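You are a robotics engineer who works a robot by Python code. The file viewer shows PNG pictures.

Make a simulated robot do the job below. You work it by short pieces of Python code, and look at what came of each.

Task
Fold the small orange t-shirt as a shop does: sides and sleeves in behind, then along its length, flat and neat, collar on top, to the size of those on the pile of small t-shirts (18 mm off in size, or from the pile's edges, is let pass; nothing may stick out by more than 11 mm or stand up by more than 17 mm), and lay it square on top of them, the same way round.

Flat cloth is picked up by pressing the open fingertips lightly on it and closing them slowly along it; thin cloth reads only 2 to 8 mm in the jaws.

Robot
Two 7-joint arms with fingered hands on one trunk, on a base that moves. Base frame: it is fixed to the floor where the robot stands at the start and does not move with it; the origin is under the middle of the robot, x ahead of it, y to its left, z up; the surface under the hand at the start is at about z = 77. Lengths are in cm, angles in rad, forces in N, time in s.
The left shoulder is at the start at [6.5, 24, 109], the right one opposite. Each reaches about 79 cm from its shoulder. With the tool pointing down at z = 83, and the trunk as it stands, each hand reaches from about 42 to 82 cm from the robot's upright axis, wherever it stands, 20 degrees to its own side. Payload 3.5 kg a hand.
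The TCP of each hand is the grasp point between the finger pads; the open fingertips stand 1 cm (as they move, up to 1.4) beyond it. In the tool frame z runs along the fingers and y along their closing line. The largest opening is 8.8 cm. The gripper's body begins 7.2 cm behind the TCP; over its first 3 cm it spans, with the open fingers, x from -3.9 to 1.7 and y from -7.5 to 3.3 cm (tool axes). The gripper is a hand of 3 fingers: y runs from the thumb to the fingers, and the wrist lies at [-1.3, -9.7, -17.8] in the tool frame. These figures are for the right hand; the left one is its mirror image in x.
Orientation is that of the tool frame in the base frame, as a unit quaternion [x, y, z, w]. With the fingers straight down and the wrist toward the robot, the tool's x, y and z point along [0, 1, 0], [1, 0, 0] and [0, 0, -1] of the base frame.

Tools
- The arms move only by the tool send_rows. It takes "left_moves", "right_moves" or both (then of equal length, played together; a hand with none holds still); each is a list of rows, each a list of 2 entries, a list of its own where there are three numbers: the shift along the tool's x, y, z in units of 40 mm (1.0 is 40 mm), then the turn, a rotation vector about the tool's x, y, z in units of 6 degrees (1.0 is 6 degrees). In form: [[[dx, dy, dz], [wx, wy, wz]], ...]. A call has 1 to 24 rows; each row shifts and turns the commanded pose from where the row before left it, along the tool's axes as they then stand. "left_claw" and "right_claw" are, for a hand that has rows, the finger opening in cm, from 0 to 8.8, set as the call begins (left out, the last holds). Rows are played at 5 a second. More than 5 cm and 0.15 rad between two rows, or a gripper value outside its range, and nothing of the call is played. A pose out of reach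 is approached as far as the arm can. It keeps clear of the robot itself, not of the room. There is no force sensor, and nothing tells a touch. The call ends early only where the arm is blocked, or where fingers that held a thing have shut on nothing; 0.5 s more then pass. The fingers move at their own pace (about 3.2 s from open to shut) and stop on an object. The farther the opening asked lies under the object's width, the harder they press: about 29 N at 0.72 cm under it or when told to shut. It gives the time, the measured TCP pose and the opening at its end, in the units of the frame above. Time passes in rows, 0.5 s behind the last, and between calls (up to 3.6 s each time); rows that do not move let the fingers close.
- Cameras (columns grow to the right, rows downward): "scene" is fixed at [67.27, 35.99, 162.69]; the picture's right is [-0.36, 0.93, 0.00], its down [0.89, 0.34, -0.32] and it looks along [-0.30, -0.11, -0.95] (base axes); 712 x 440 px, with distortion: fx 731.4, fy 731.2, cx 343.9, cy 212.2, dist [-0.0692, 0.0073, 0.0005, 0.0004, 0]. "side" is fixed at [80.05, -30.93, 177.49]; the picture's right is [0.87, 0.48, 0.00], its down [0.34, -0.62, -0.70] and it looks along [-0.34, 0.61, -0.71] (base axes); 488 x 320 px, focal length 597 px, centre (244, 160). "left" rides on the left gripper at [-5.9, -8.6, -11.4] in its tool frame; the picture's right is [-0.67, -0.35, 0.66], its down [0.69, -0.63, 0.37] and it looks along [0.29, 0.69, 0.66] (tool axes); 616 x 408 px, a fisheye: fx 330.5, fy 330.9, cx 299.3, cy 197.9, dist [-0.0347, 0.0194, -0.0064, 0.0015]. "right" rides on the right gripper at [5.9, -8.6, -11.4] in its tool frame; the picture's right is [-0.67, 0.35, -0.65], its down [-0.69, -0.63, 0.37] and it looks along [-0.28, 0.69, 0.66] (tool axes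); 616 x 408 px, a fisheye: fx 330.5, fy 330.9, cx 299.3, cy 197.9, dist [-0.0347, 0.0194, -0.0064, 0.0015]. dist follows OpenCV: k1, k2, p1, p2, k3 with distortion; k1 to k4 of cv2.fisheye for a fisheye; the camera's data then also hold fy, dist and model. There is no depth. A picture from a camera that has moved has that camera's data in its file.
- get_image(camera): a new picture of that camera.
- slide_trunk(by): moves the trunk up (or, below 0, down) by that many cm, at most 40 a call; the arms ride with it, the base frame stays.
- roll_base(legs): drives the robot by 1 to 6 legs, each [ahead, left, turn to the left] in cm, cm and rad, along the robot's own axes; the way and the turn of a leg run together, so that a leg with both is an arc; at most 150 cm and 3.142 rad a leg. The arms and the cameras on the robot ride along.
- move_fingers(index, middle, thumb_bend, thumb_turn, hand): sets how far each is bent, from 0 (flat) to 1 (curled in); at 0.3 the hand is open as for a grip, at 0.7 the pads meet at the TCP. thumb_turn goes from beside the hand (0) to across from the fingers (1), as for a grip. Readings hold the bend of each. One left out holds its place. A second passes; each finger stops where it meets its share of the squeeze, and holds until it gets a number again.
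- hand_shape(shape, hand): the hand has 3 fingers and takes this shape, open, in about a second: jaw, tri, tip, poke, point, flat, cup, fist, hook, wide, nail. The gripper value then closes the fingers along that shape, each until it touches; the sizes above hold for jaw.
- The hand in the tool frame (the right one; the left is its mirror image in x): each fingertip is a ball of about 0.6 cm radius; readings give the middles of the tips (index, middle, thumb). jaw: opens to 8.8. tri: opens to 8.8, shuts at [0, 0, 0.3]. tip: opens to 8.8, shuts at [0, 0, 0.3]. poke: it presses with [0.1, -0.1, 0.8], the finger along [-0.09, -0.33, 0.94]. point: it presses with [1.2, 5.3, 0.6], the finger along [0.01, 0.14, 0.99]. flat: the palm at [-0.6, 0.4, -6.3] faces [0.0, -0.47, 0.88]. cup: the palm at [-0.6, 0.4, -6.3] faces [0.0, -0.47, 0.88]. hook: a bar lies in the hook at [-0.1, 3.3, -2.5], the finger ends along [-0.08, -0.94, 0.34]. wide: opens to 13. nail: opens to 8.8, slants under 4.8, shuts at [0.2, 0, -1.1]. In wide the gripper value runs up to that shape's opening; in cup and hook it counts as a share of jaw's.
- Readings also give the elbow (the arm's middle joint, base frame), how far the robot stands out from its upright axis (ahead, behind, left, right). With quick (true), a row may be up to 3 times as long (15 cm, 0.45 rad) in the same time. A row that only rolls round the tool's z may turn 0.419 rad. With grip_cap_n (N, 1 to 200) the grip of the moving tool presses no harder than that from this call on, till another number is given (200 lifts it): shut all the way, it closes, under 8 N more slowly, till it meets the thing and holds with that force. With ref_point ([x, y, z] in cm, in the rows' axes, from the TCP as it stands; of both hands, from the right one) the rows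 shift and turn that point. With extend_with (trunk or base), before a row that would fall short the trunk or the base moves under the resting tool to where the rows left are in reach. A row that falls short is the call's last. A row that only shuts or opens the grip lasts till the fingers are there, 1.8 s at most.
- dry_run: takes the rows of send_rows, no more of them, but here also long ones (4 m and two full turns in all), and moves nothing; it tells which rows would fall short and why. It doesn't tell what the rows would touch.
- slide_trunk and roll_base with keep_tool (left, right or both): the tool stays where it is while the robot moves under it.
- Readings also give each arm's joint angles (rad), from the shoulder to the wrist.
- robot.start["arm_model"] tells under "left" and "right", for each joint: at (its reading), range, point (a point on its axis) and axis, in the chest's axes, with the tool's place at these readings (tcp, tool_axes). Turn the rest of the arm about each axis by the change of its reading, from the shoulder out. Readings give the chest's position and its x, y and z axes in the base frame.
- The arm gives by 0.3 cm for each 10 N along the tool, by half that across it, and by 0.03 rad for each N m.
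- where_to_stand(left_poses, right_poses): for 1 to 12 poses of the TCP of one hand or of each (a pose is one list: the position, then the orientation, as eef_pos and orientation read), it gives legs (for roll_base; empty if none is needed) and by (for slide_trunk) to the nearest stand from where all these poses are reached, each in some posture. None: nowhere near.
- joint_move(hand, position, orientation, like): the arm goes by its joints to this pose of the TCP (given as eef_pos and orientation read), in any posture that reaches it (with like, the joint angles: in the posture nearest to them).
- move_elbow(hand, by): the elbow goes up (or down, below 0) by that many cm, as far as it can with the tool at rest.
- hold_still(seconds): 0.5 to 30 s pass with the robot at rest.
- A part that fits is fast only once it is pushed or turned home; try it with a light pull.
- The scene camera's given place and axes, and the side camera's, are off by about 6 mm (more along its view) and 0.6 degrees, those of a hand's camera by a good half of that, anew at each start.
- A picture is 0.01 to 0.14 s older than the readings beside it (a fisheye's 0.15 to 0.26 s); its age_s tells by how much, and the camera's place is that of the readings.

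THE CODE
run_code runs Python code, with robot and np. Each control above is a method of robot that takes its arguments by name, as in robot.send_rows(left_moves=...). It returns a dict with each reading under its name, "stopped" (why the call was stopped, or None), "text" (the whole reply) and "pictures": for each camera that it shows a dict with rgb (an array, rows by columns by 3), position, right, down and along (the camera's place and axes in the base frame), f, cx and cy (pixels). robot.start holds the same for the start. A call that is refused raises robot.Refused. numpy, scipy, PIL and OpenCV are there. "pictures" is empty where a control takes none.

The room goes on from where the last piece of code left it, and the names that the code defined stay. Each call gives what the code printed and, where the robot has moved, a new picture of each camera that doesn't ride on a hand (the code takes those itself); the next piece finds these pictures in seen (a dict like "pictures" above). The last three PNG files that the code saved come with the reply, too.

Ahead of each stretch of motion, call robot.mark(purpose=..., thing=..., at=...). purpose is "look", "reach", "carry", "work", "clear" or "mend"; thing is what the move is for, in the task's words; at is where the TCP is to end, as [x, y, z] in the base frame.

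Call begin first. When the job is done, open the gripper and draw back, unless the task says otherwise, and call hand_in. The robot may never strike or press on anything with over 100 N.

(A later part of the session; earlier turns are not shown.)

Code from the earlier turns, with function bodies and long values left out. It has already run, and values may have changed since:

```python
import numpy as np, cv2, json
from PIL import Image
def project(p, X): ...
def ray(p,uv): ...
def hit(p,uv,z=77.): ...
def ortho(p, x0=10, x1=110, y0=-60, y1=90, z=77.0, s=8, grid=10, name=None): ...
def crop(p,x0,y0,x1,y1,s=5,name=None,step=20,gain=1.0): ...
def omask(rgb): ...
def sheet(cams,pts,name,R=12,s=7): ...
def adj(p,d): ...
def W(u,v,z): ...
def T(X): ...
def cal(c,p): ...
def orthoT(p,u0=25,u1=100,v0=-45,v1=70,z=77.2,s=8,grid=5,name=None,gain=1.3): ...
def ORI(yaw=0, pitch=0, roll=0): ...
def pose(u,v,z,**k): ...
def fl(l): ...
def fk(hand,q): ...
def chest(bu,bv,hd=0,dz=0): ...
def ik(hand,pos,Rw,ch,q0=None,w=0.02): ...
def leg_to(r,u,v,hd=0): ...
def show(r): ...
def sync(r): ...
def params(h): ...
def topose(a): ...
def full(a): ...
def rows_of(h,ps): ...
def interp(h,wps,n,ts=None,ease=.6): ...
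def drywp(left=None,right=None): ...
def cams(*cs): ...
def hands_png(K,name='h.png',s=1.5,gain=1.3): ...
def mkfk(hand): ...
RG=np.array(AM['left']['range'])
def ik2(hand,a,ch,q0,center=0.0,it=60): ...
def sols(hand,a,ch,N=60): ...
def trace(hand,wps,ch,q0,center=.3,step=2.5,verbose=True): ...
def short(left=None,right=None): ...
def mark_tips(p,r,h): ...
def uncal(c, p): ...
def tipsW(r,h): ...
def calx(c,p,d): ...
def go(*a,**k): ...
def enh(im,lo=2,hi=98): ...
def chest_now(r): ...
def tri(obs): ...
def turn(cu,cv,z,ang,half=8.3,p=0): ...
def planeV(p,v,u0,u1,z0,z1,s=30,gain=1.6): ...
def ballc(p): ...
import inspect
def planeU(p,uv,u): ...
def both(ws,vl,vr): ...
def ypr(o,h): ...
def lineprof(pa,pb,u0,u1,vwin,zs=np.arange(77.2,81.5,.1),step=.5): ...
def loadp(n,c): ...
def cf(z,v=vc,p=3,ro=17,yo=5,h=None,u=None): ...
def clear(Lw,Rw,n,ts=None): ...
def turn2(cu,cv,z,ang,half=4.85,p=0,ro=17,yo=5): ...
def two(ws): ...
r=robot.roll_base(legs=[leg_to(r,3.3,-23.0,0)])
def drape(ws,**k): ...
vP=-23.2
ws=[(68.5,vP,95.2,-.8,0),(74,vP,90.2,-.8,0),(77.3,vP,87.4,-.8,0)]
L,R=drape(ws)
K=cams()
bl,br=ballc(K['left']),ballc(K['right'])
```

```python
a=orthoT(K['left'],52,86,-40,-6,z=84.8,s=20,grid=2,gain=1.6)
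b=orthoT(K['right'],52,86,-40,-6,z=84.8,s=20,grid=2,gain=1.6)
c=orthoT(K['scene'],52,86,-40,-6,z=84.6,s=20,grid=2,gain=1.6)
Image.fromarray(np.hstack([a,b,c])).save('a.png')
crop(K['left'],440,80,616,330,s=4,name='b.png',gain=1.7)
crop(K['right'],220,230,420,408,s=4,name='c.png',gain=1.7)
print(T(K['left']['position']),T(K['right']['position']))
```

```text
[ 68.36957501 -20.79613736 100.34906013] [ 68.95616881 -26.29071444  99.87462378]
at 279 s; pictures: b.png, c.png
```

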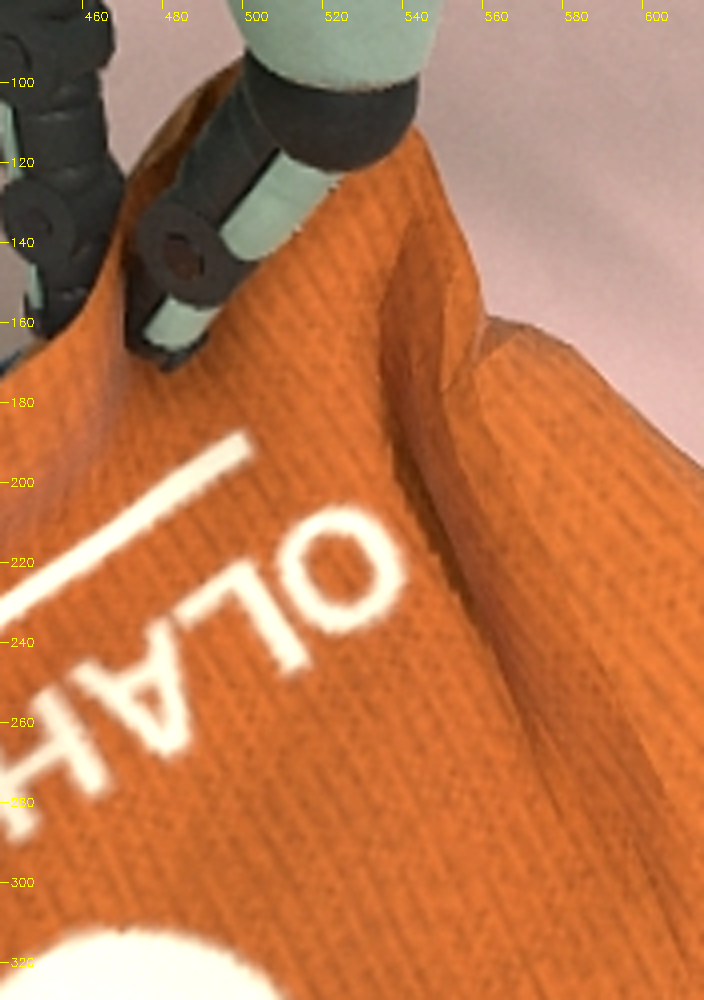

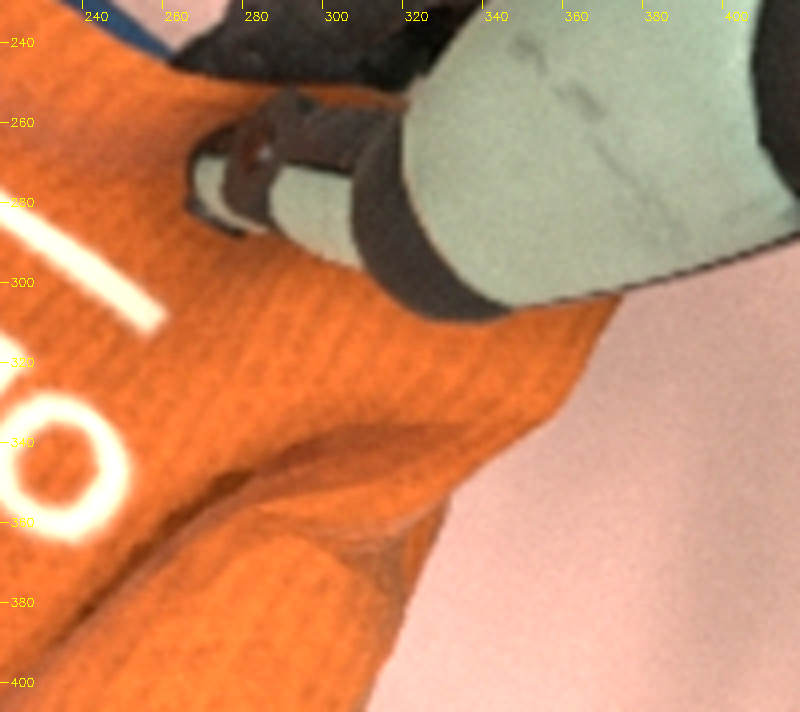

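View /workdir/runs/start0/a.png

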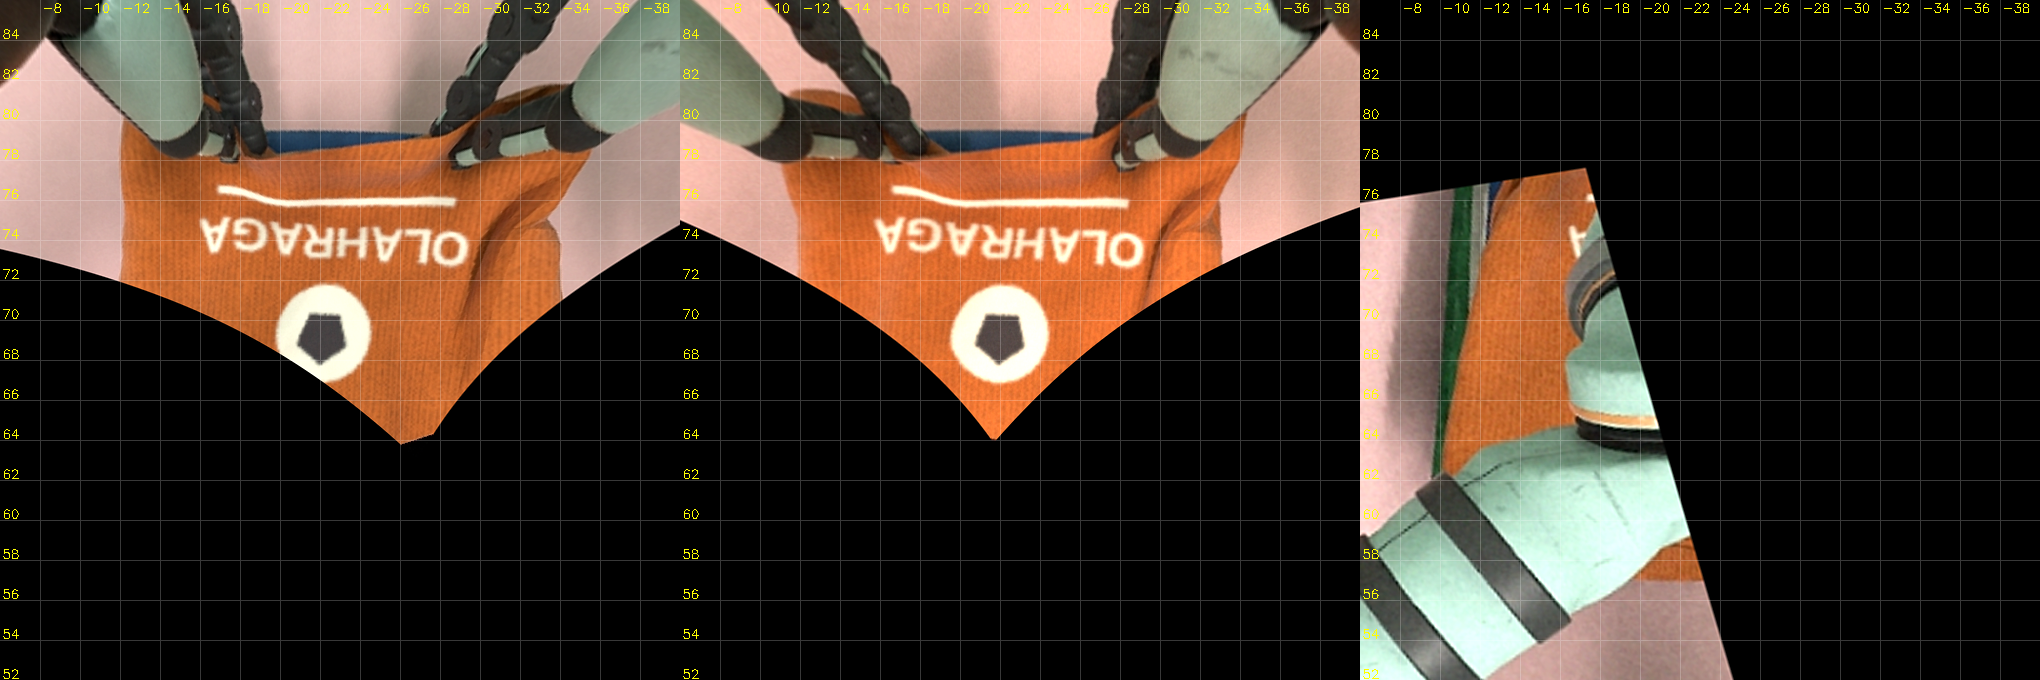

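```python
ws=[(78.9,-23.4,86.6,2,1),(79.9,-23.6,85.9,4,2)]
L,R=drape(ws)
s=short(L,R); print(s)
go(L,R,n=8,hold=1)
K=cams()
bl,br=ballc(K['left']),ballc(K['right']); print(bl,br)
if bl and br: print('ball',tri([(K['left'],bl),(K['right'],br)]))
a=orthoT(K['left'],52,86,-40,-6,z=84.8,s=20,grid=2,gain=1.6)
b=orthoT(K['right'],52,86,-40,-6,z=84.8,s=20,grid=2,gain=1.6)
c=orthoT(K['scene'],52,86,-26,-6,z=84.6,s=20,grid=2,gain=1.6)
Image.fromarray(np.hstack([a,b,c])).save('o.png')
```

```text
every row is in reach
t 281.1 stopped None
left [ 79.55 -18.86  85.98] ypr [  7.3   2.2 -17.1] open 0.0 bend [0.72, 0.65, 0.73, 1.0] 
    tips [[79.55, -19.51, 85.98], [80.75, -17.99, 85.63], [79.41, -18.29, 85.79]] 
    q [1.763, 0.616, -1.063, 1.105, 1.349, -1.306, 1.501] elb [46.9  5.4 99.1]
right [ 80.27 -28.29  86.  ] ypr [ 9.1  1.9 17.1] open 0.08 bend [0.68, 0.65, 0.71, 1.0] 
    tips [[80.63, -27.46, 85.9], [81.7, -28.79, 85.53], [79.94, -28.42, 85.77]] 
    q [1.887, 0.719, -1.361, 1.0, -1.887, 0.974, -2.712] elb [ 46.7 -52.2 102.9]
base [  3.6 -22.4] 0.4 chest z 100.14
  err left [-0.01 -0.1   0.08]
  err right [0.04 0.15 0.1 ]
(464.32231211161917, 371.4571462070582) (54.55166568876719, 316.51320164287114)
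ball (array([ 71.62, -22.83,  85.11]), [0.2, 0.2])
at 281 s; pictures: scene, side, o.png
```

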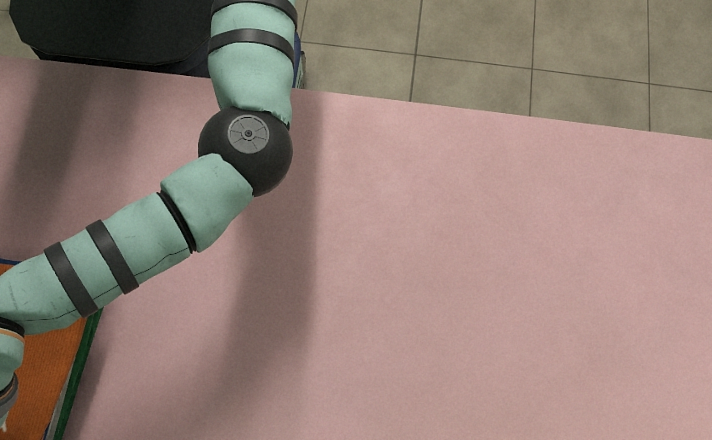

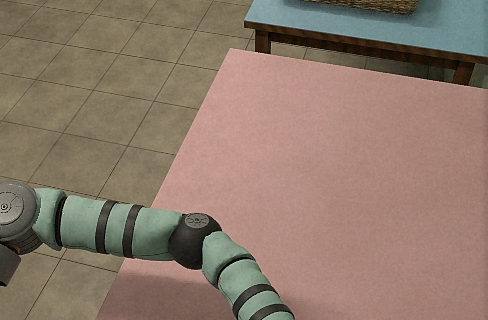

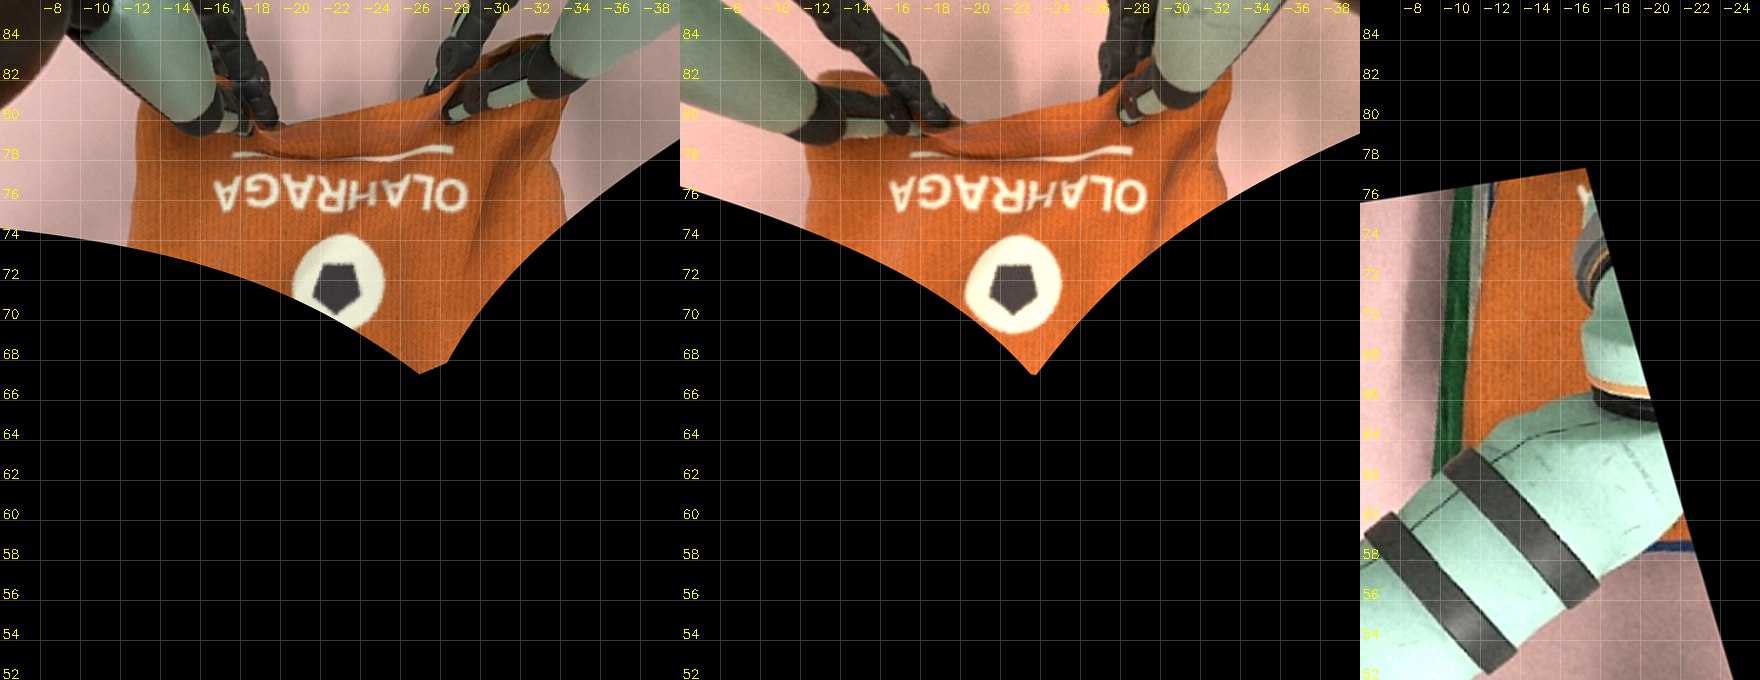

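```python
robot.mark(purpose='clear',thing='small orange t-shirt',at=[float(x) for x in W(60,-7,100)])
L,R=drape([(80.5,-23.6,86.8,4,4),(80.8,-23.6,87.8,3,5),(80.5,-23.6,90,2,5)])
go(L,R,n=11,ease=0,ts=np.array([0,.42,.72,1]),left_claw=4.5,right_claw=4.5)
K4=cams()
L=[(73,-13,95.5,0,0,-10),(59,-7,101,0,0,0)]; R=[(73,-34,95.5,0,0,10),(59,-39.5,101,0,0,0)]
go(L,R,n=12,hold=1)
K=cams(); hands_png(K)
a=orthoT(K['left'],52,88,-40,-6,z=84.6,s=20,grid=2,gain=1.6)
b=orthoT(K['right'],52,88,-40,-6,z=84.6,s=20,grid=2,gain=1.6)
c=orthoT(K['scene'],52,88,-26,-6,z=84.6,s=20,grid=2,gain=1.6)
Image.fromarray(np.hstack([a,b,c])).save('o.png')
```

```text
t 284.4 stopped None
left [ 80.35 -18.66  89.98] ypr [  4.9   5.1 -17.1] open 4.56 bend [0.49, 0.49, 0.48, 1.0] 
    tips [[83.15, -18.99, 89.99], [83.26, -17.64, 89.75], [77.48, -18.92, 89.37]] 
    q [1.81, 0.63, -1.026, 1.087, 1.367, -1.309, 1.424] elb [ 46.9   5.4 100.7]
right [ 80.76 -28.31  90.01] ypr [ 6.9  5.  17.2] open 4.5 bend [0.49, 0.5, 0.49, 1.0] 
    tips [[83.54, -27.38, 90.13], [83.69, -28.7, 89.73], [77.91, -28.63, 89.54]] 
    q [1.948, 0.752, -1.368, 1.038, -1.932, 0.984, -2.634] elb [ 46.4 -52.7 104.9]
base [  3.6 -22.4] 0.4 chest z 100.14
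  err left [ 0.02  0.09 -0.02]
  err right [0.09 0.14 0.01]
t 287.5 stopped None
left [ 59.04  -6.9  100.91] ypr [-0.1  0.1 -0.1] open 4.56 bend [0.49, 0.49, 0.51, 1.0] 
    tips [[61.79, -7.38, 100.52], [61.99, -6.03, 100.66], [56.11, -6.81, 100.57]] 
    q [2.028, 1.255, -1.065, 1.983, 2.028, -1.937, 1.813] elb [ 38.1  19.9 110.8]
right [ 59.   -39.4  100.92] ypr [-0.  -0.2  0. ] open 4.5 bend [0.49, 0.5, 0.49, 1.0] 
    tips [[61.87, -38.88, 100.61], [61.82, -40.27, 100.62], [56.1, -39.44, 100.72]] 
    q [2.381, 1.356, -1.531, 2.0, -2.105, 1.627, -2.438] elb [ 34.7 -65.5 116.1]
base [  3.6 -22.4] 0.4 chest z 100.25
  err left [ 0.04  0.1  -0.09]
  err right [ 0.    0.1  -0.08]
at 287 s; pictures: scene, side, h.png, o.png
```

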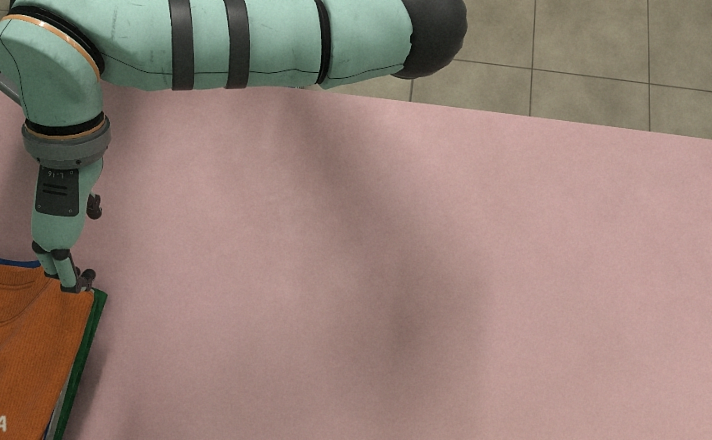

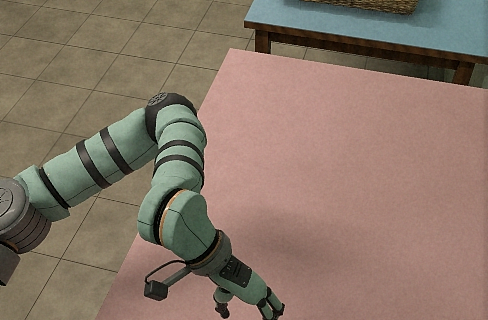

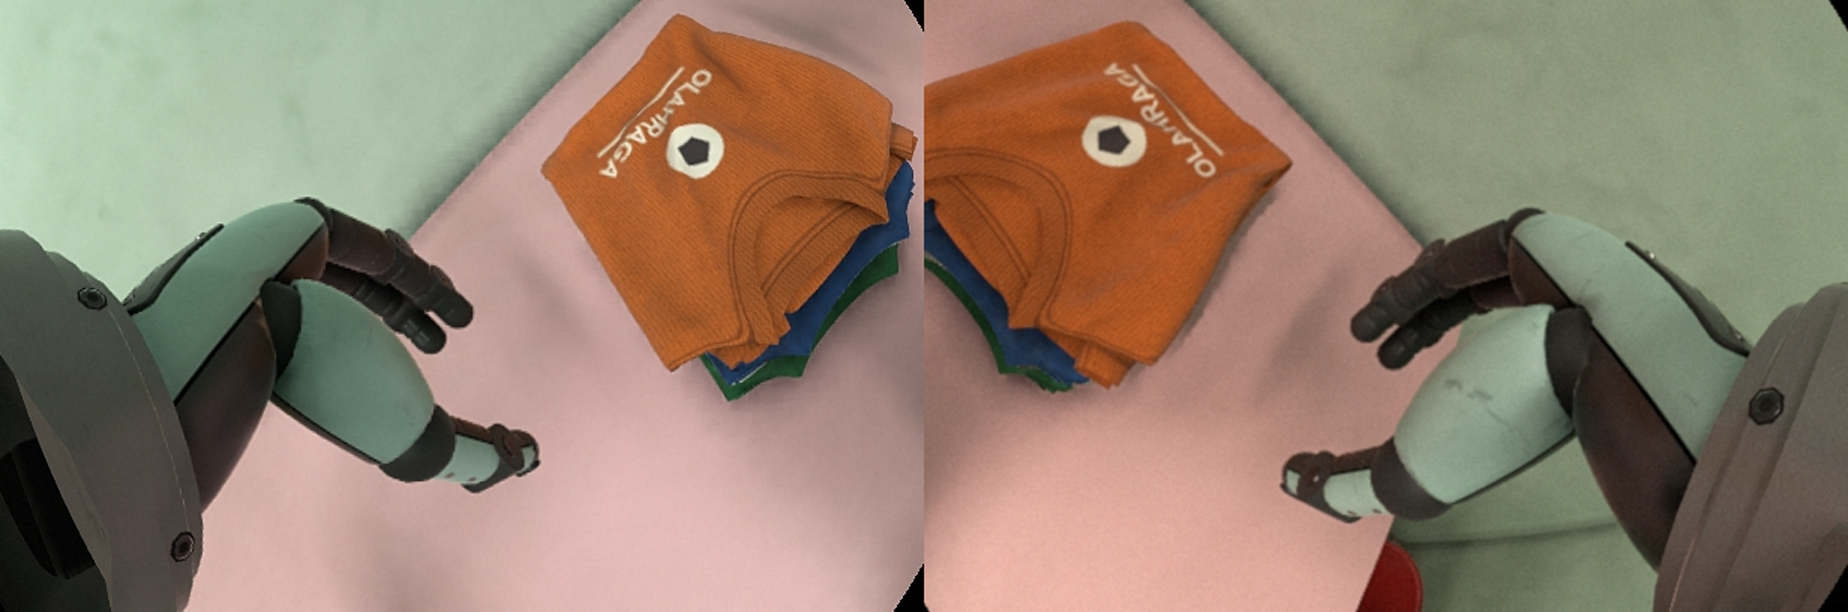

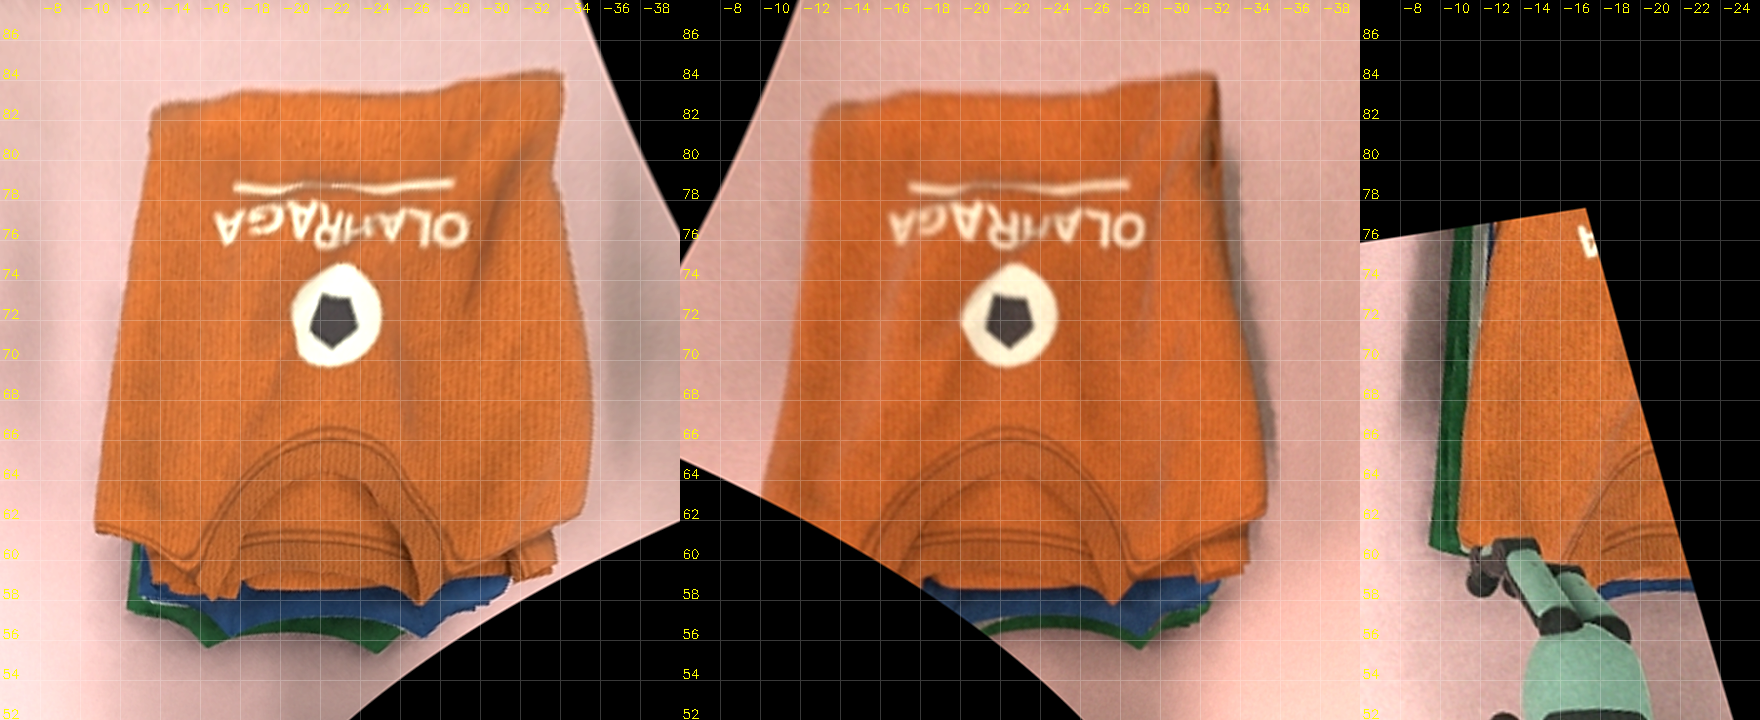

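```python
KQ=K
crop(K['left'],420,90,616,280,s=6,name='a.png',gain=1.7)
crop(K['right'],0,130,200,280,s=6,name='b.png',gain=1.7)
for du in (8,12,16):
  for p in (35,42):
    for yo in (6,18):
        L=[(64+du,-15.1,92,-yo,p*.7,0),(58.5+du,-15.1,82.5,-yo,p,0),(54.9+du,-15.1,82.5,-yo,p,0)]
        R=[(64+du,-29.9,92,yo,p*.7,0),(58.5+du,-29.9,82.5,yo,p,0),(54.9+du,-29.9,82.5,yo,p,0)]
        print(du,p,yo,short(L,R)[:260])
```

```text
8 35 6 right hand would fall short: row 2, 3 (row 2: joint 5 at its end (1 is at the shoulder); short by 7.3 cm and 0.14 rad; another pos
8 35 18 right hand would fall short: row 2, 3 (row 2: joint 5 at its end (1 is at the shoulder); short by 8.0 cm and 0.14 rad; another pos
8 42 6 right hand would fall short: row 2, 3 (row 2: joint 5 at its end (1 is at the shoulder); short by 10.4 cm and 0.209 rad; another p
8 42 18 right hand would fall short: row 2, 3 (row 2: joint 5 at its end (1 is at the shoulder); short by 10.5 cm and 0.209 rad; another p
12 35 6 right hand would fall short: row 2, 3 (row 2: joint 5 at its end (1 is at the shoulder); short by 6.7 cm and 0.122 rad; another po
12 35 18 right hand would fall short: row 2, 3 (row 2: joint 5 at its end (1 is at the shoulder); short by 6.9 cm and 0.122 rad; another po
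12 42 6 right hand would fall short: row 2, 3 (row 2: joint 5 at its end (1 is at the shoulder); short by 9.3 cm and 0.175 rad; another po
12 42 18 right hand would fall short: row 2, 3 (row 2: joint 5 at its end (1 is at the shoulder); short by 9.5 cm and 0.192 rad; another po
16 35 6 right hand would fall short: row 2, 3 (row 2: joint 5 at its end (1 is at the shoulder); short by 5.5 cm and 0.105 rad; another po
16 35 18 right hand would fall short: row 2, 3 (row 2: joint 5 at its end (1 is at the shoulder); short by 5.5 cm and 0.105 rad; another po
16 42 6 right hand would fall short: row 2, 3 (row 2: joint 5 at its end (1 is at the shoulder); short by 8.3 cm and 0.157 rad; another po
16 42 18 right hand would fall short: row 2, 3 (row 2: joint 5 at its end (1 is at the shoulder); short by 8.3 cm and 0.157 rad; another po
at 287 s; pictures: scene, side, a.png, b.png
```

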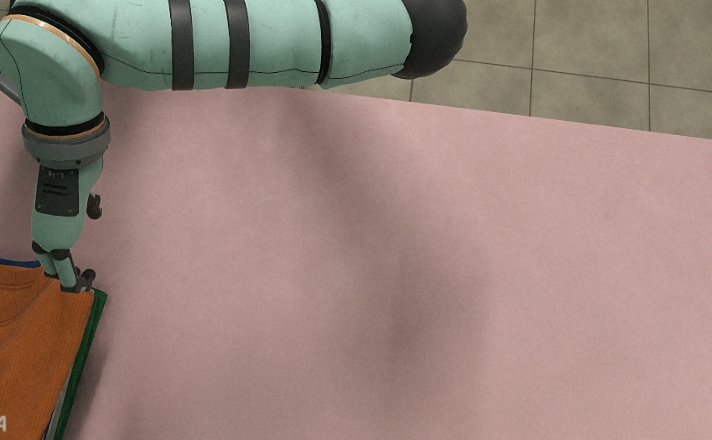

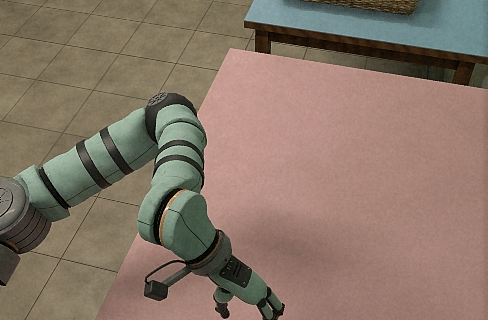

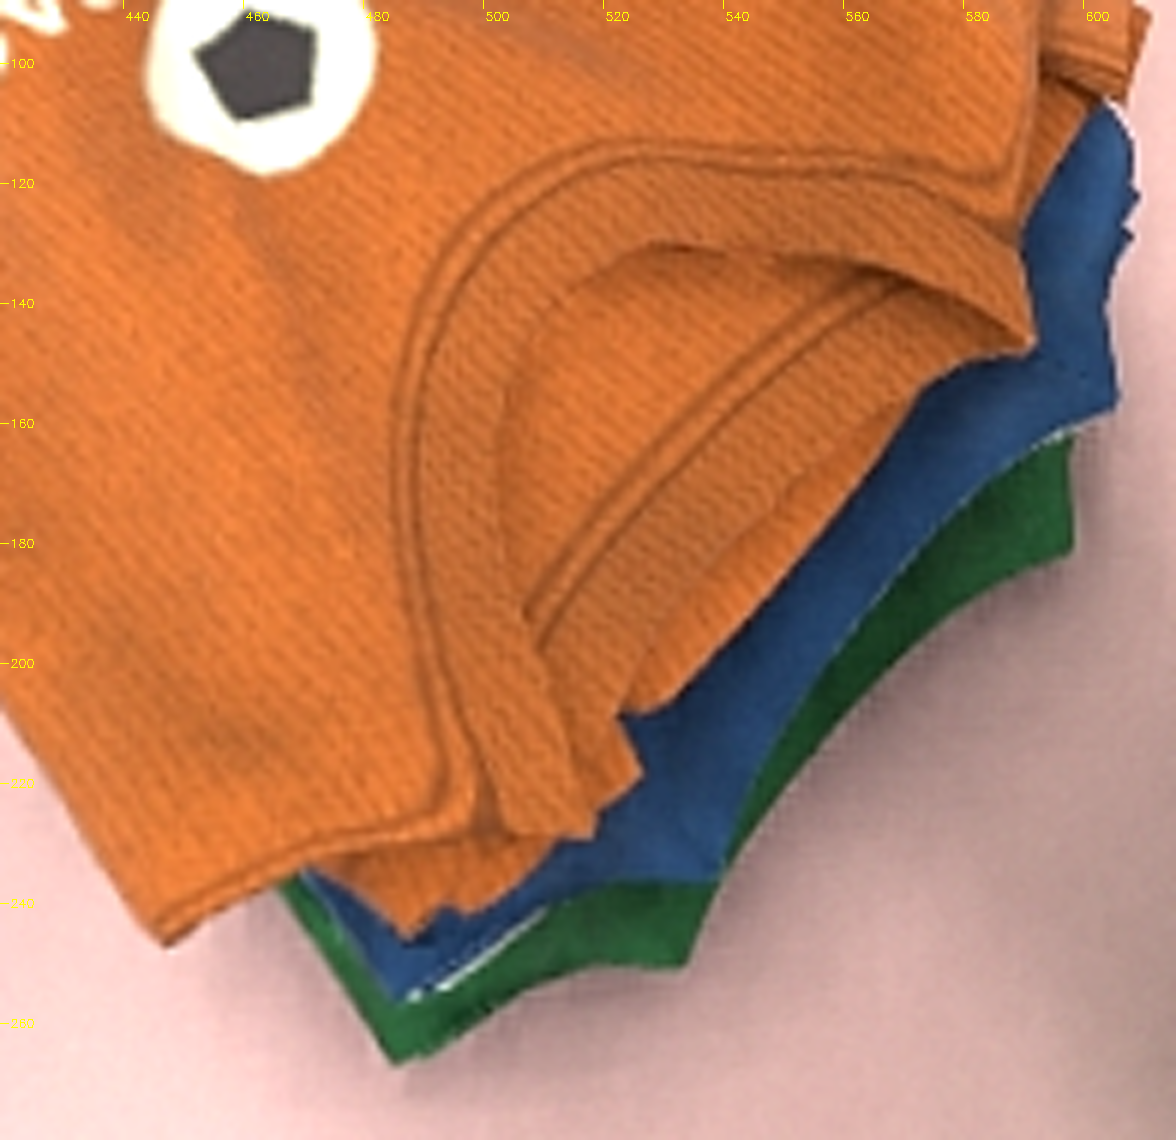

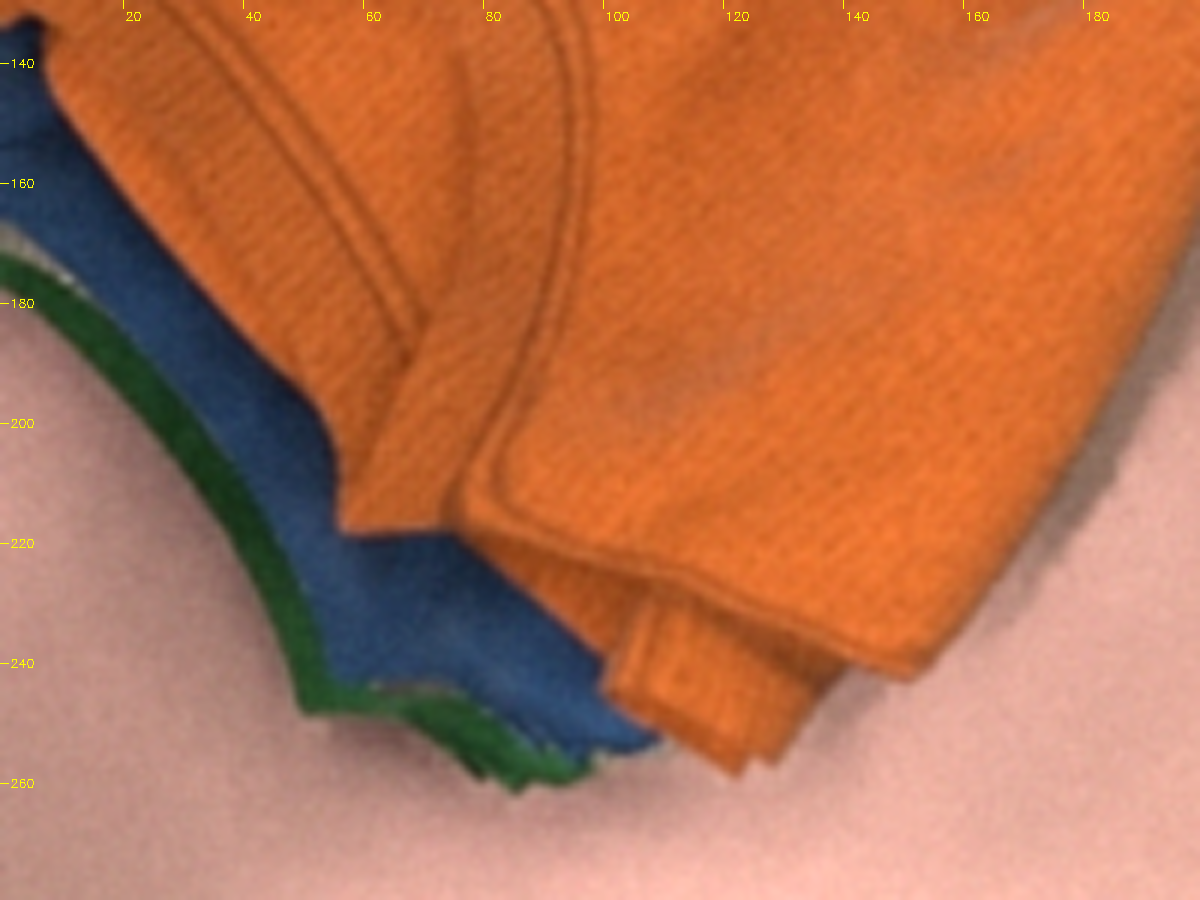

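```python
print(RG)
ch=chest_now(r) if len(inspect.signature(chest_now).parameters) else chest_now()
print(ch)
print(r['text'][:2500])
```

```text
[[-1.15192  2.96706]
 [-0.40143  2.56563]
 [-2.56563  2.56563]
 [ 0.03491  2.51327]
 [-2.86234  2.86234]
 [-2.86234  2.86234]
 [-3.00197  3.00197]]
(array([ 16.16, -19.45, 100.25]), array([[ 0.9143, -0.2381,  0.3277],
       [ 0.2241,  0.9713,  0.0803],
       [-0.3374,  0.    ,  0.9413]]))
t: 287.5
left_eef_pos: [59.02, 7.07, 100.91]
left_orientation: [0.62, 0.785, 0.0, 0.001]
left_opening: 4.56
left_shape: jaw
left_bend: [0.49, 0.49, 0.51, 1.0]
left_fingertips: [[-0.47, 2.75, 0.39], [0.88, 2.95, 0.25], [0.09, -2.93, 0.34]]
left_joint angles: [2.028, 1.255, -1.065, 1.983, 2.028, -1.937, 1.813]
left_elbow: [32.4, 28.2, 110.8]
right_eef_pos: [66.57, -24.54, 100.92]
right_orientation: [0.619, 0.785, -0.001, -0.001]
right_opening: 4.5
right_shape: jaw
right_bend: [0.49, 0.5, 0.49, 1.0]
right_fingertips: [[0.52, 2.87, 0.3], [-0.87, 2.82, 0.29], [-0.04, -2.9, 0.21]]
right_joint angles: [2.381, 1.356, -1.531, 2.0, -2.105, 1.627, -2.438]
right_elbow: [49.0, -55.6, 116.1]
left joints allow a turn about the tool's z of: [1.745, -1.396]
right joints allow a turn about the tool's z of: [5.061, -0.524]
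trunk travel left (down, up): [-9.5, 35.9]
robot x, y, heading: [8.77, -20.95, 0.242]
stands out: [61.0, 26.0, 49.0, 50.0]
chest position: [16.16, -19.45, 100.25]
chest axes: [[0.9143, 0.2241, -0.3374], [-0.2381, 0.9713, 0.0], [0.3277, 0.0803, 0.9413]]
at 287 s; pictures: none, as the robot has not moved
```

```python
K=cams()
hands_png(K,'h.png')
Image.fromarray(cv2.resize(K['scene']['rgb'],None,fx=2,fy=2,interpolation=cv2.INTER_CUBIC)).save('s.png')
Image.fromarray(cv2.resize(K['side']['rgb'],None,fx=2,fy=2,interpolation=cv2.INTER_CUBIC)).save('d.png')
```

```text
at 287 s; pictures: h.png, s.png, d.png
```

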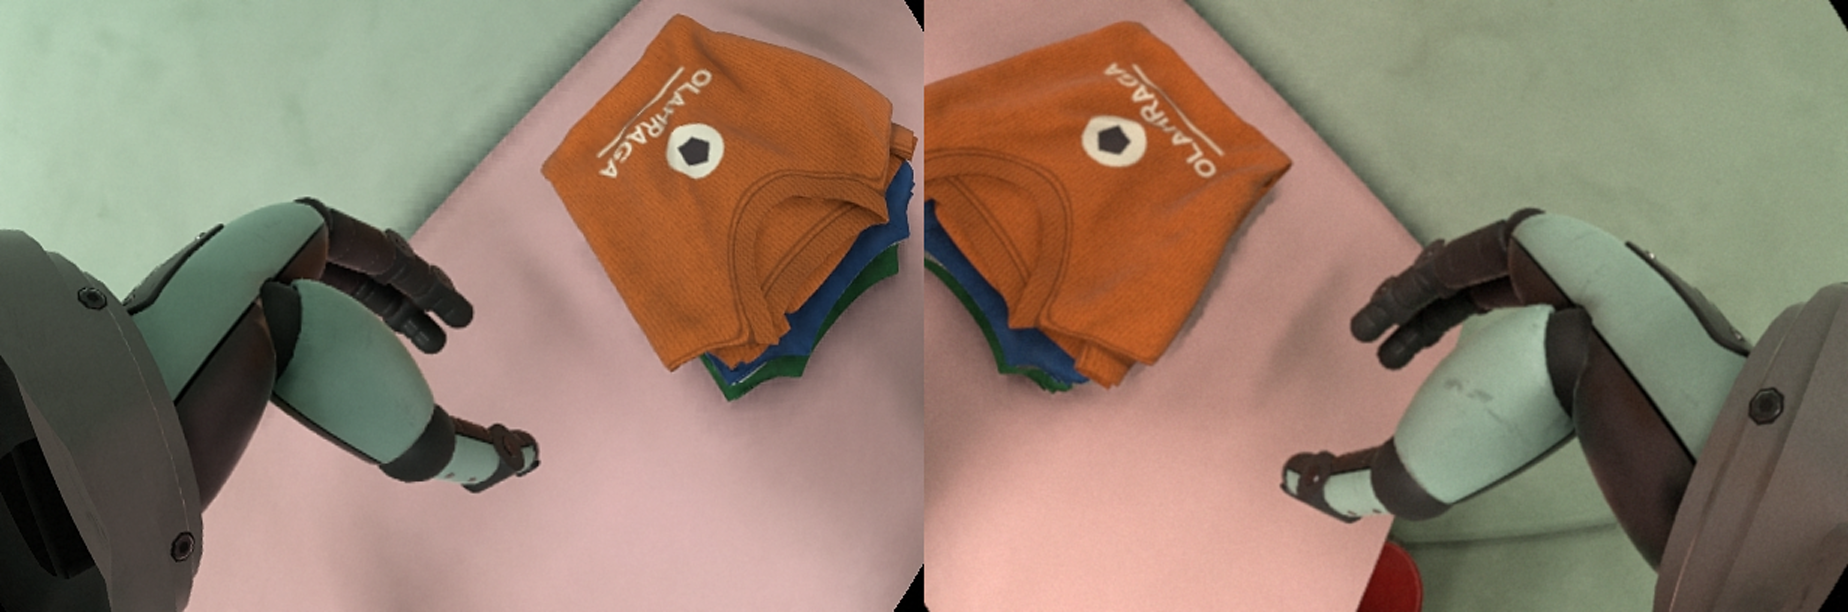

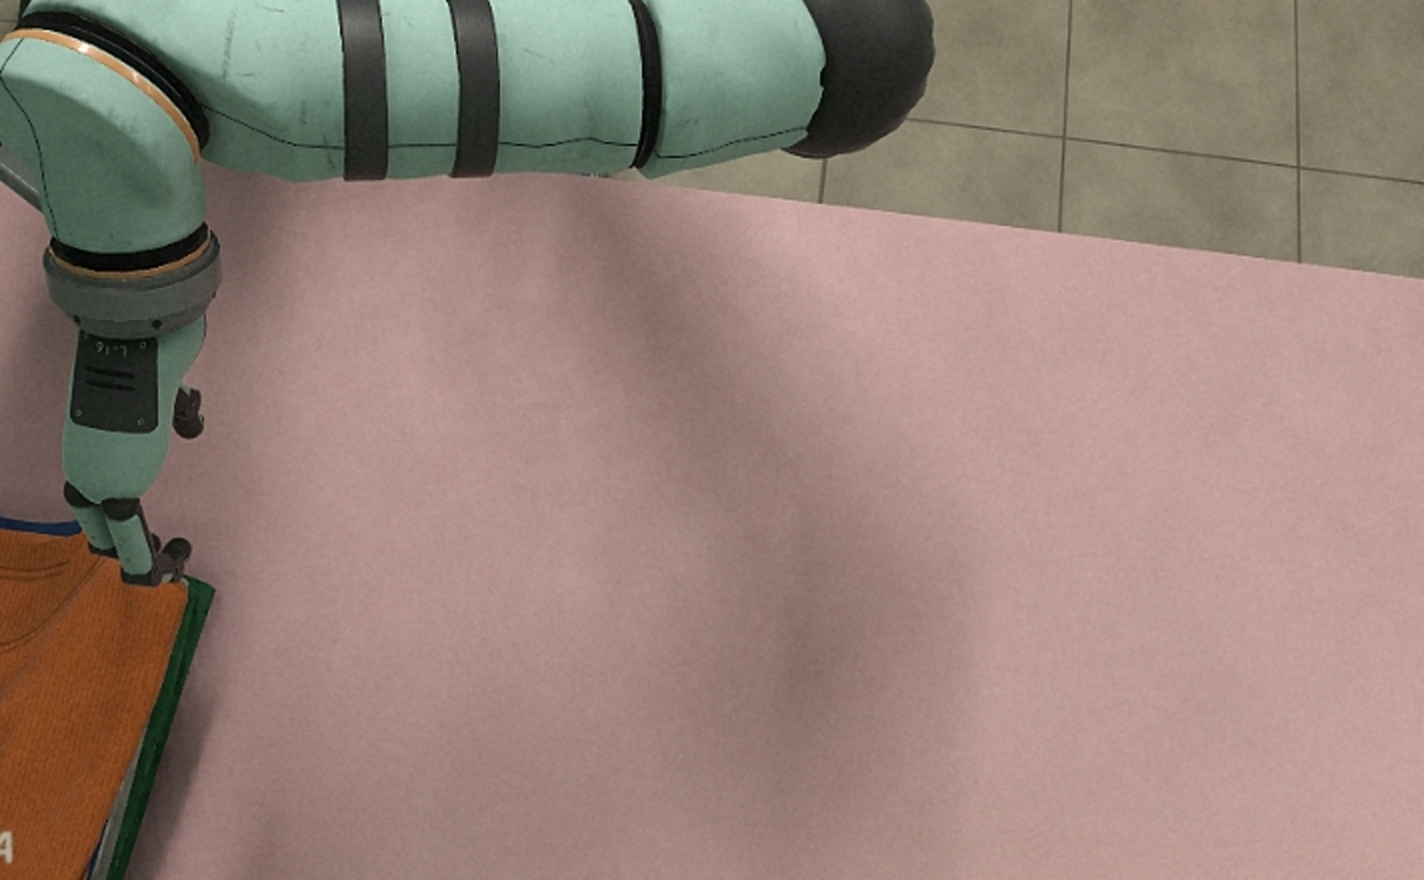

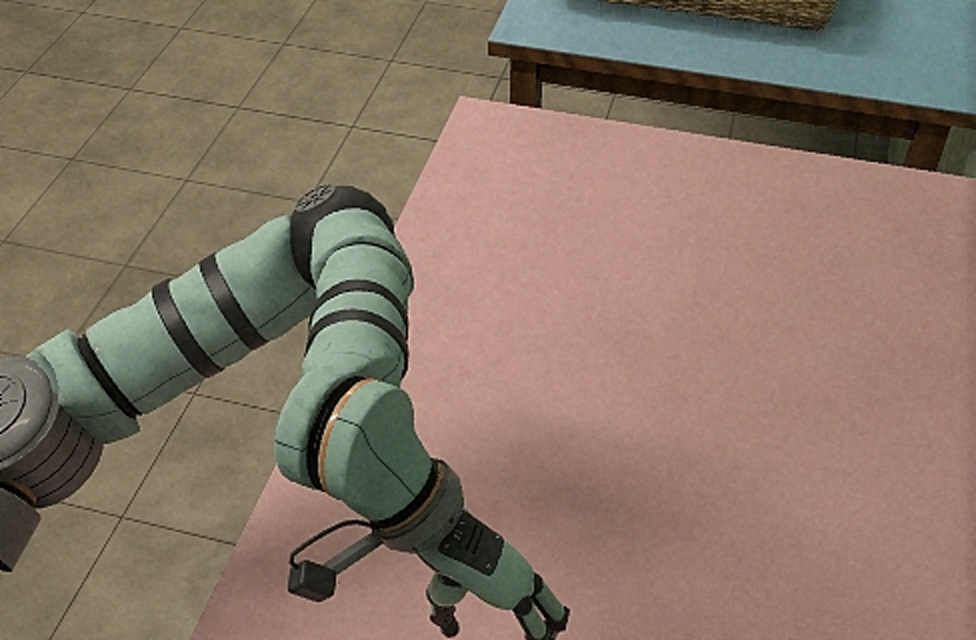

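```python
a=orthoT(K['left'],50,88,-40,-6,z=83.8,s=22,grid=2,gain=1.4)
b=orthoT(K['right'],50,88,-40,-6,z=83.8,s=22,grid=2,gain=1.4)
Image.fromarray(np.hstack([a,b])).save('o.png')
a=crop(K['left'],420,60,616,280,s=4,gain=1.6); b=crop(K['right'],0,60,196,280,s=4,gain=1.6)
Image.fromarray(np.hstack([a,b])).save('c.png')
import os; print(sorted(os.listdir('pics'))[-10:], len(os.listdir('pics')))
```

```text
['566_side.json', '566_side.png', '567_scene.json', '567_scene.png', '568_side.json', '568_side.png', '569_left.json', '569_left.png', '570_right.json', '570_right.png'] 956
at 287 s; pictures: o.png, c.png
```

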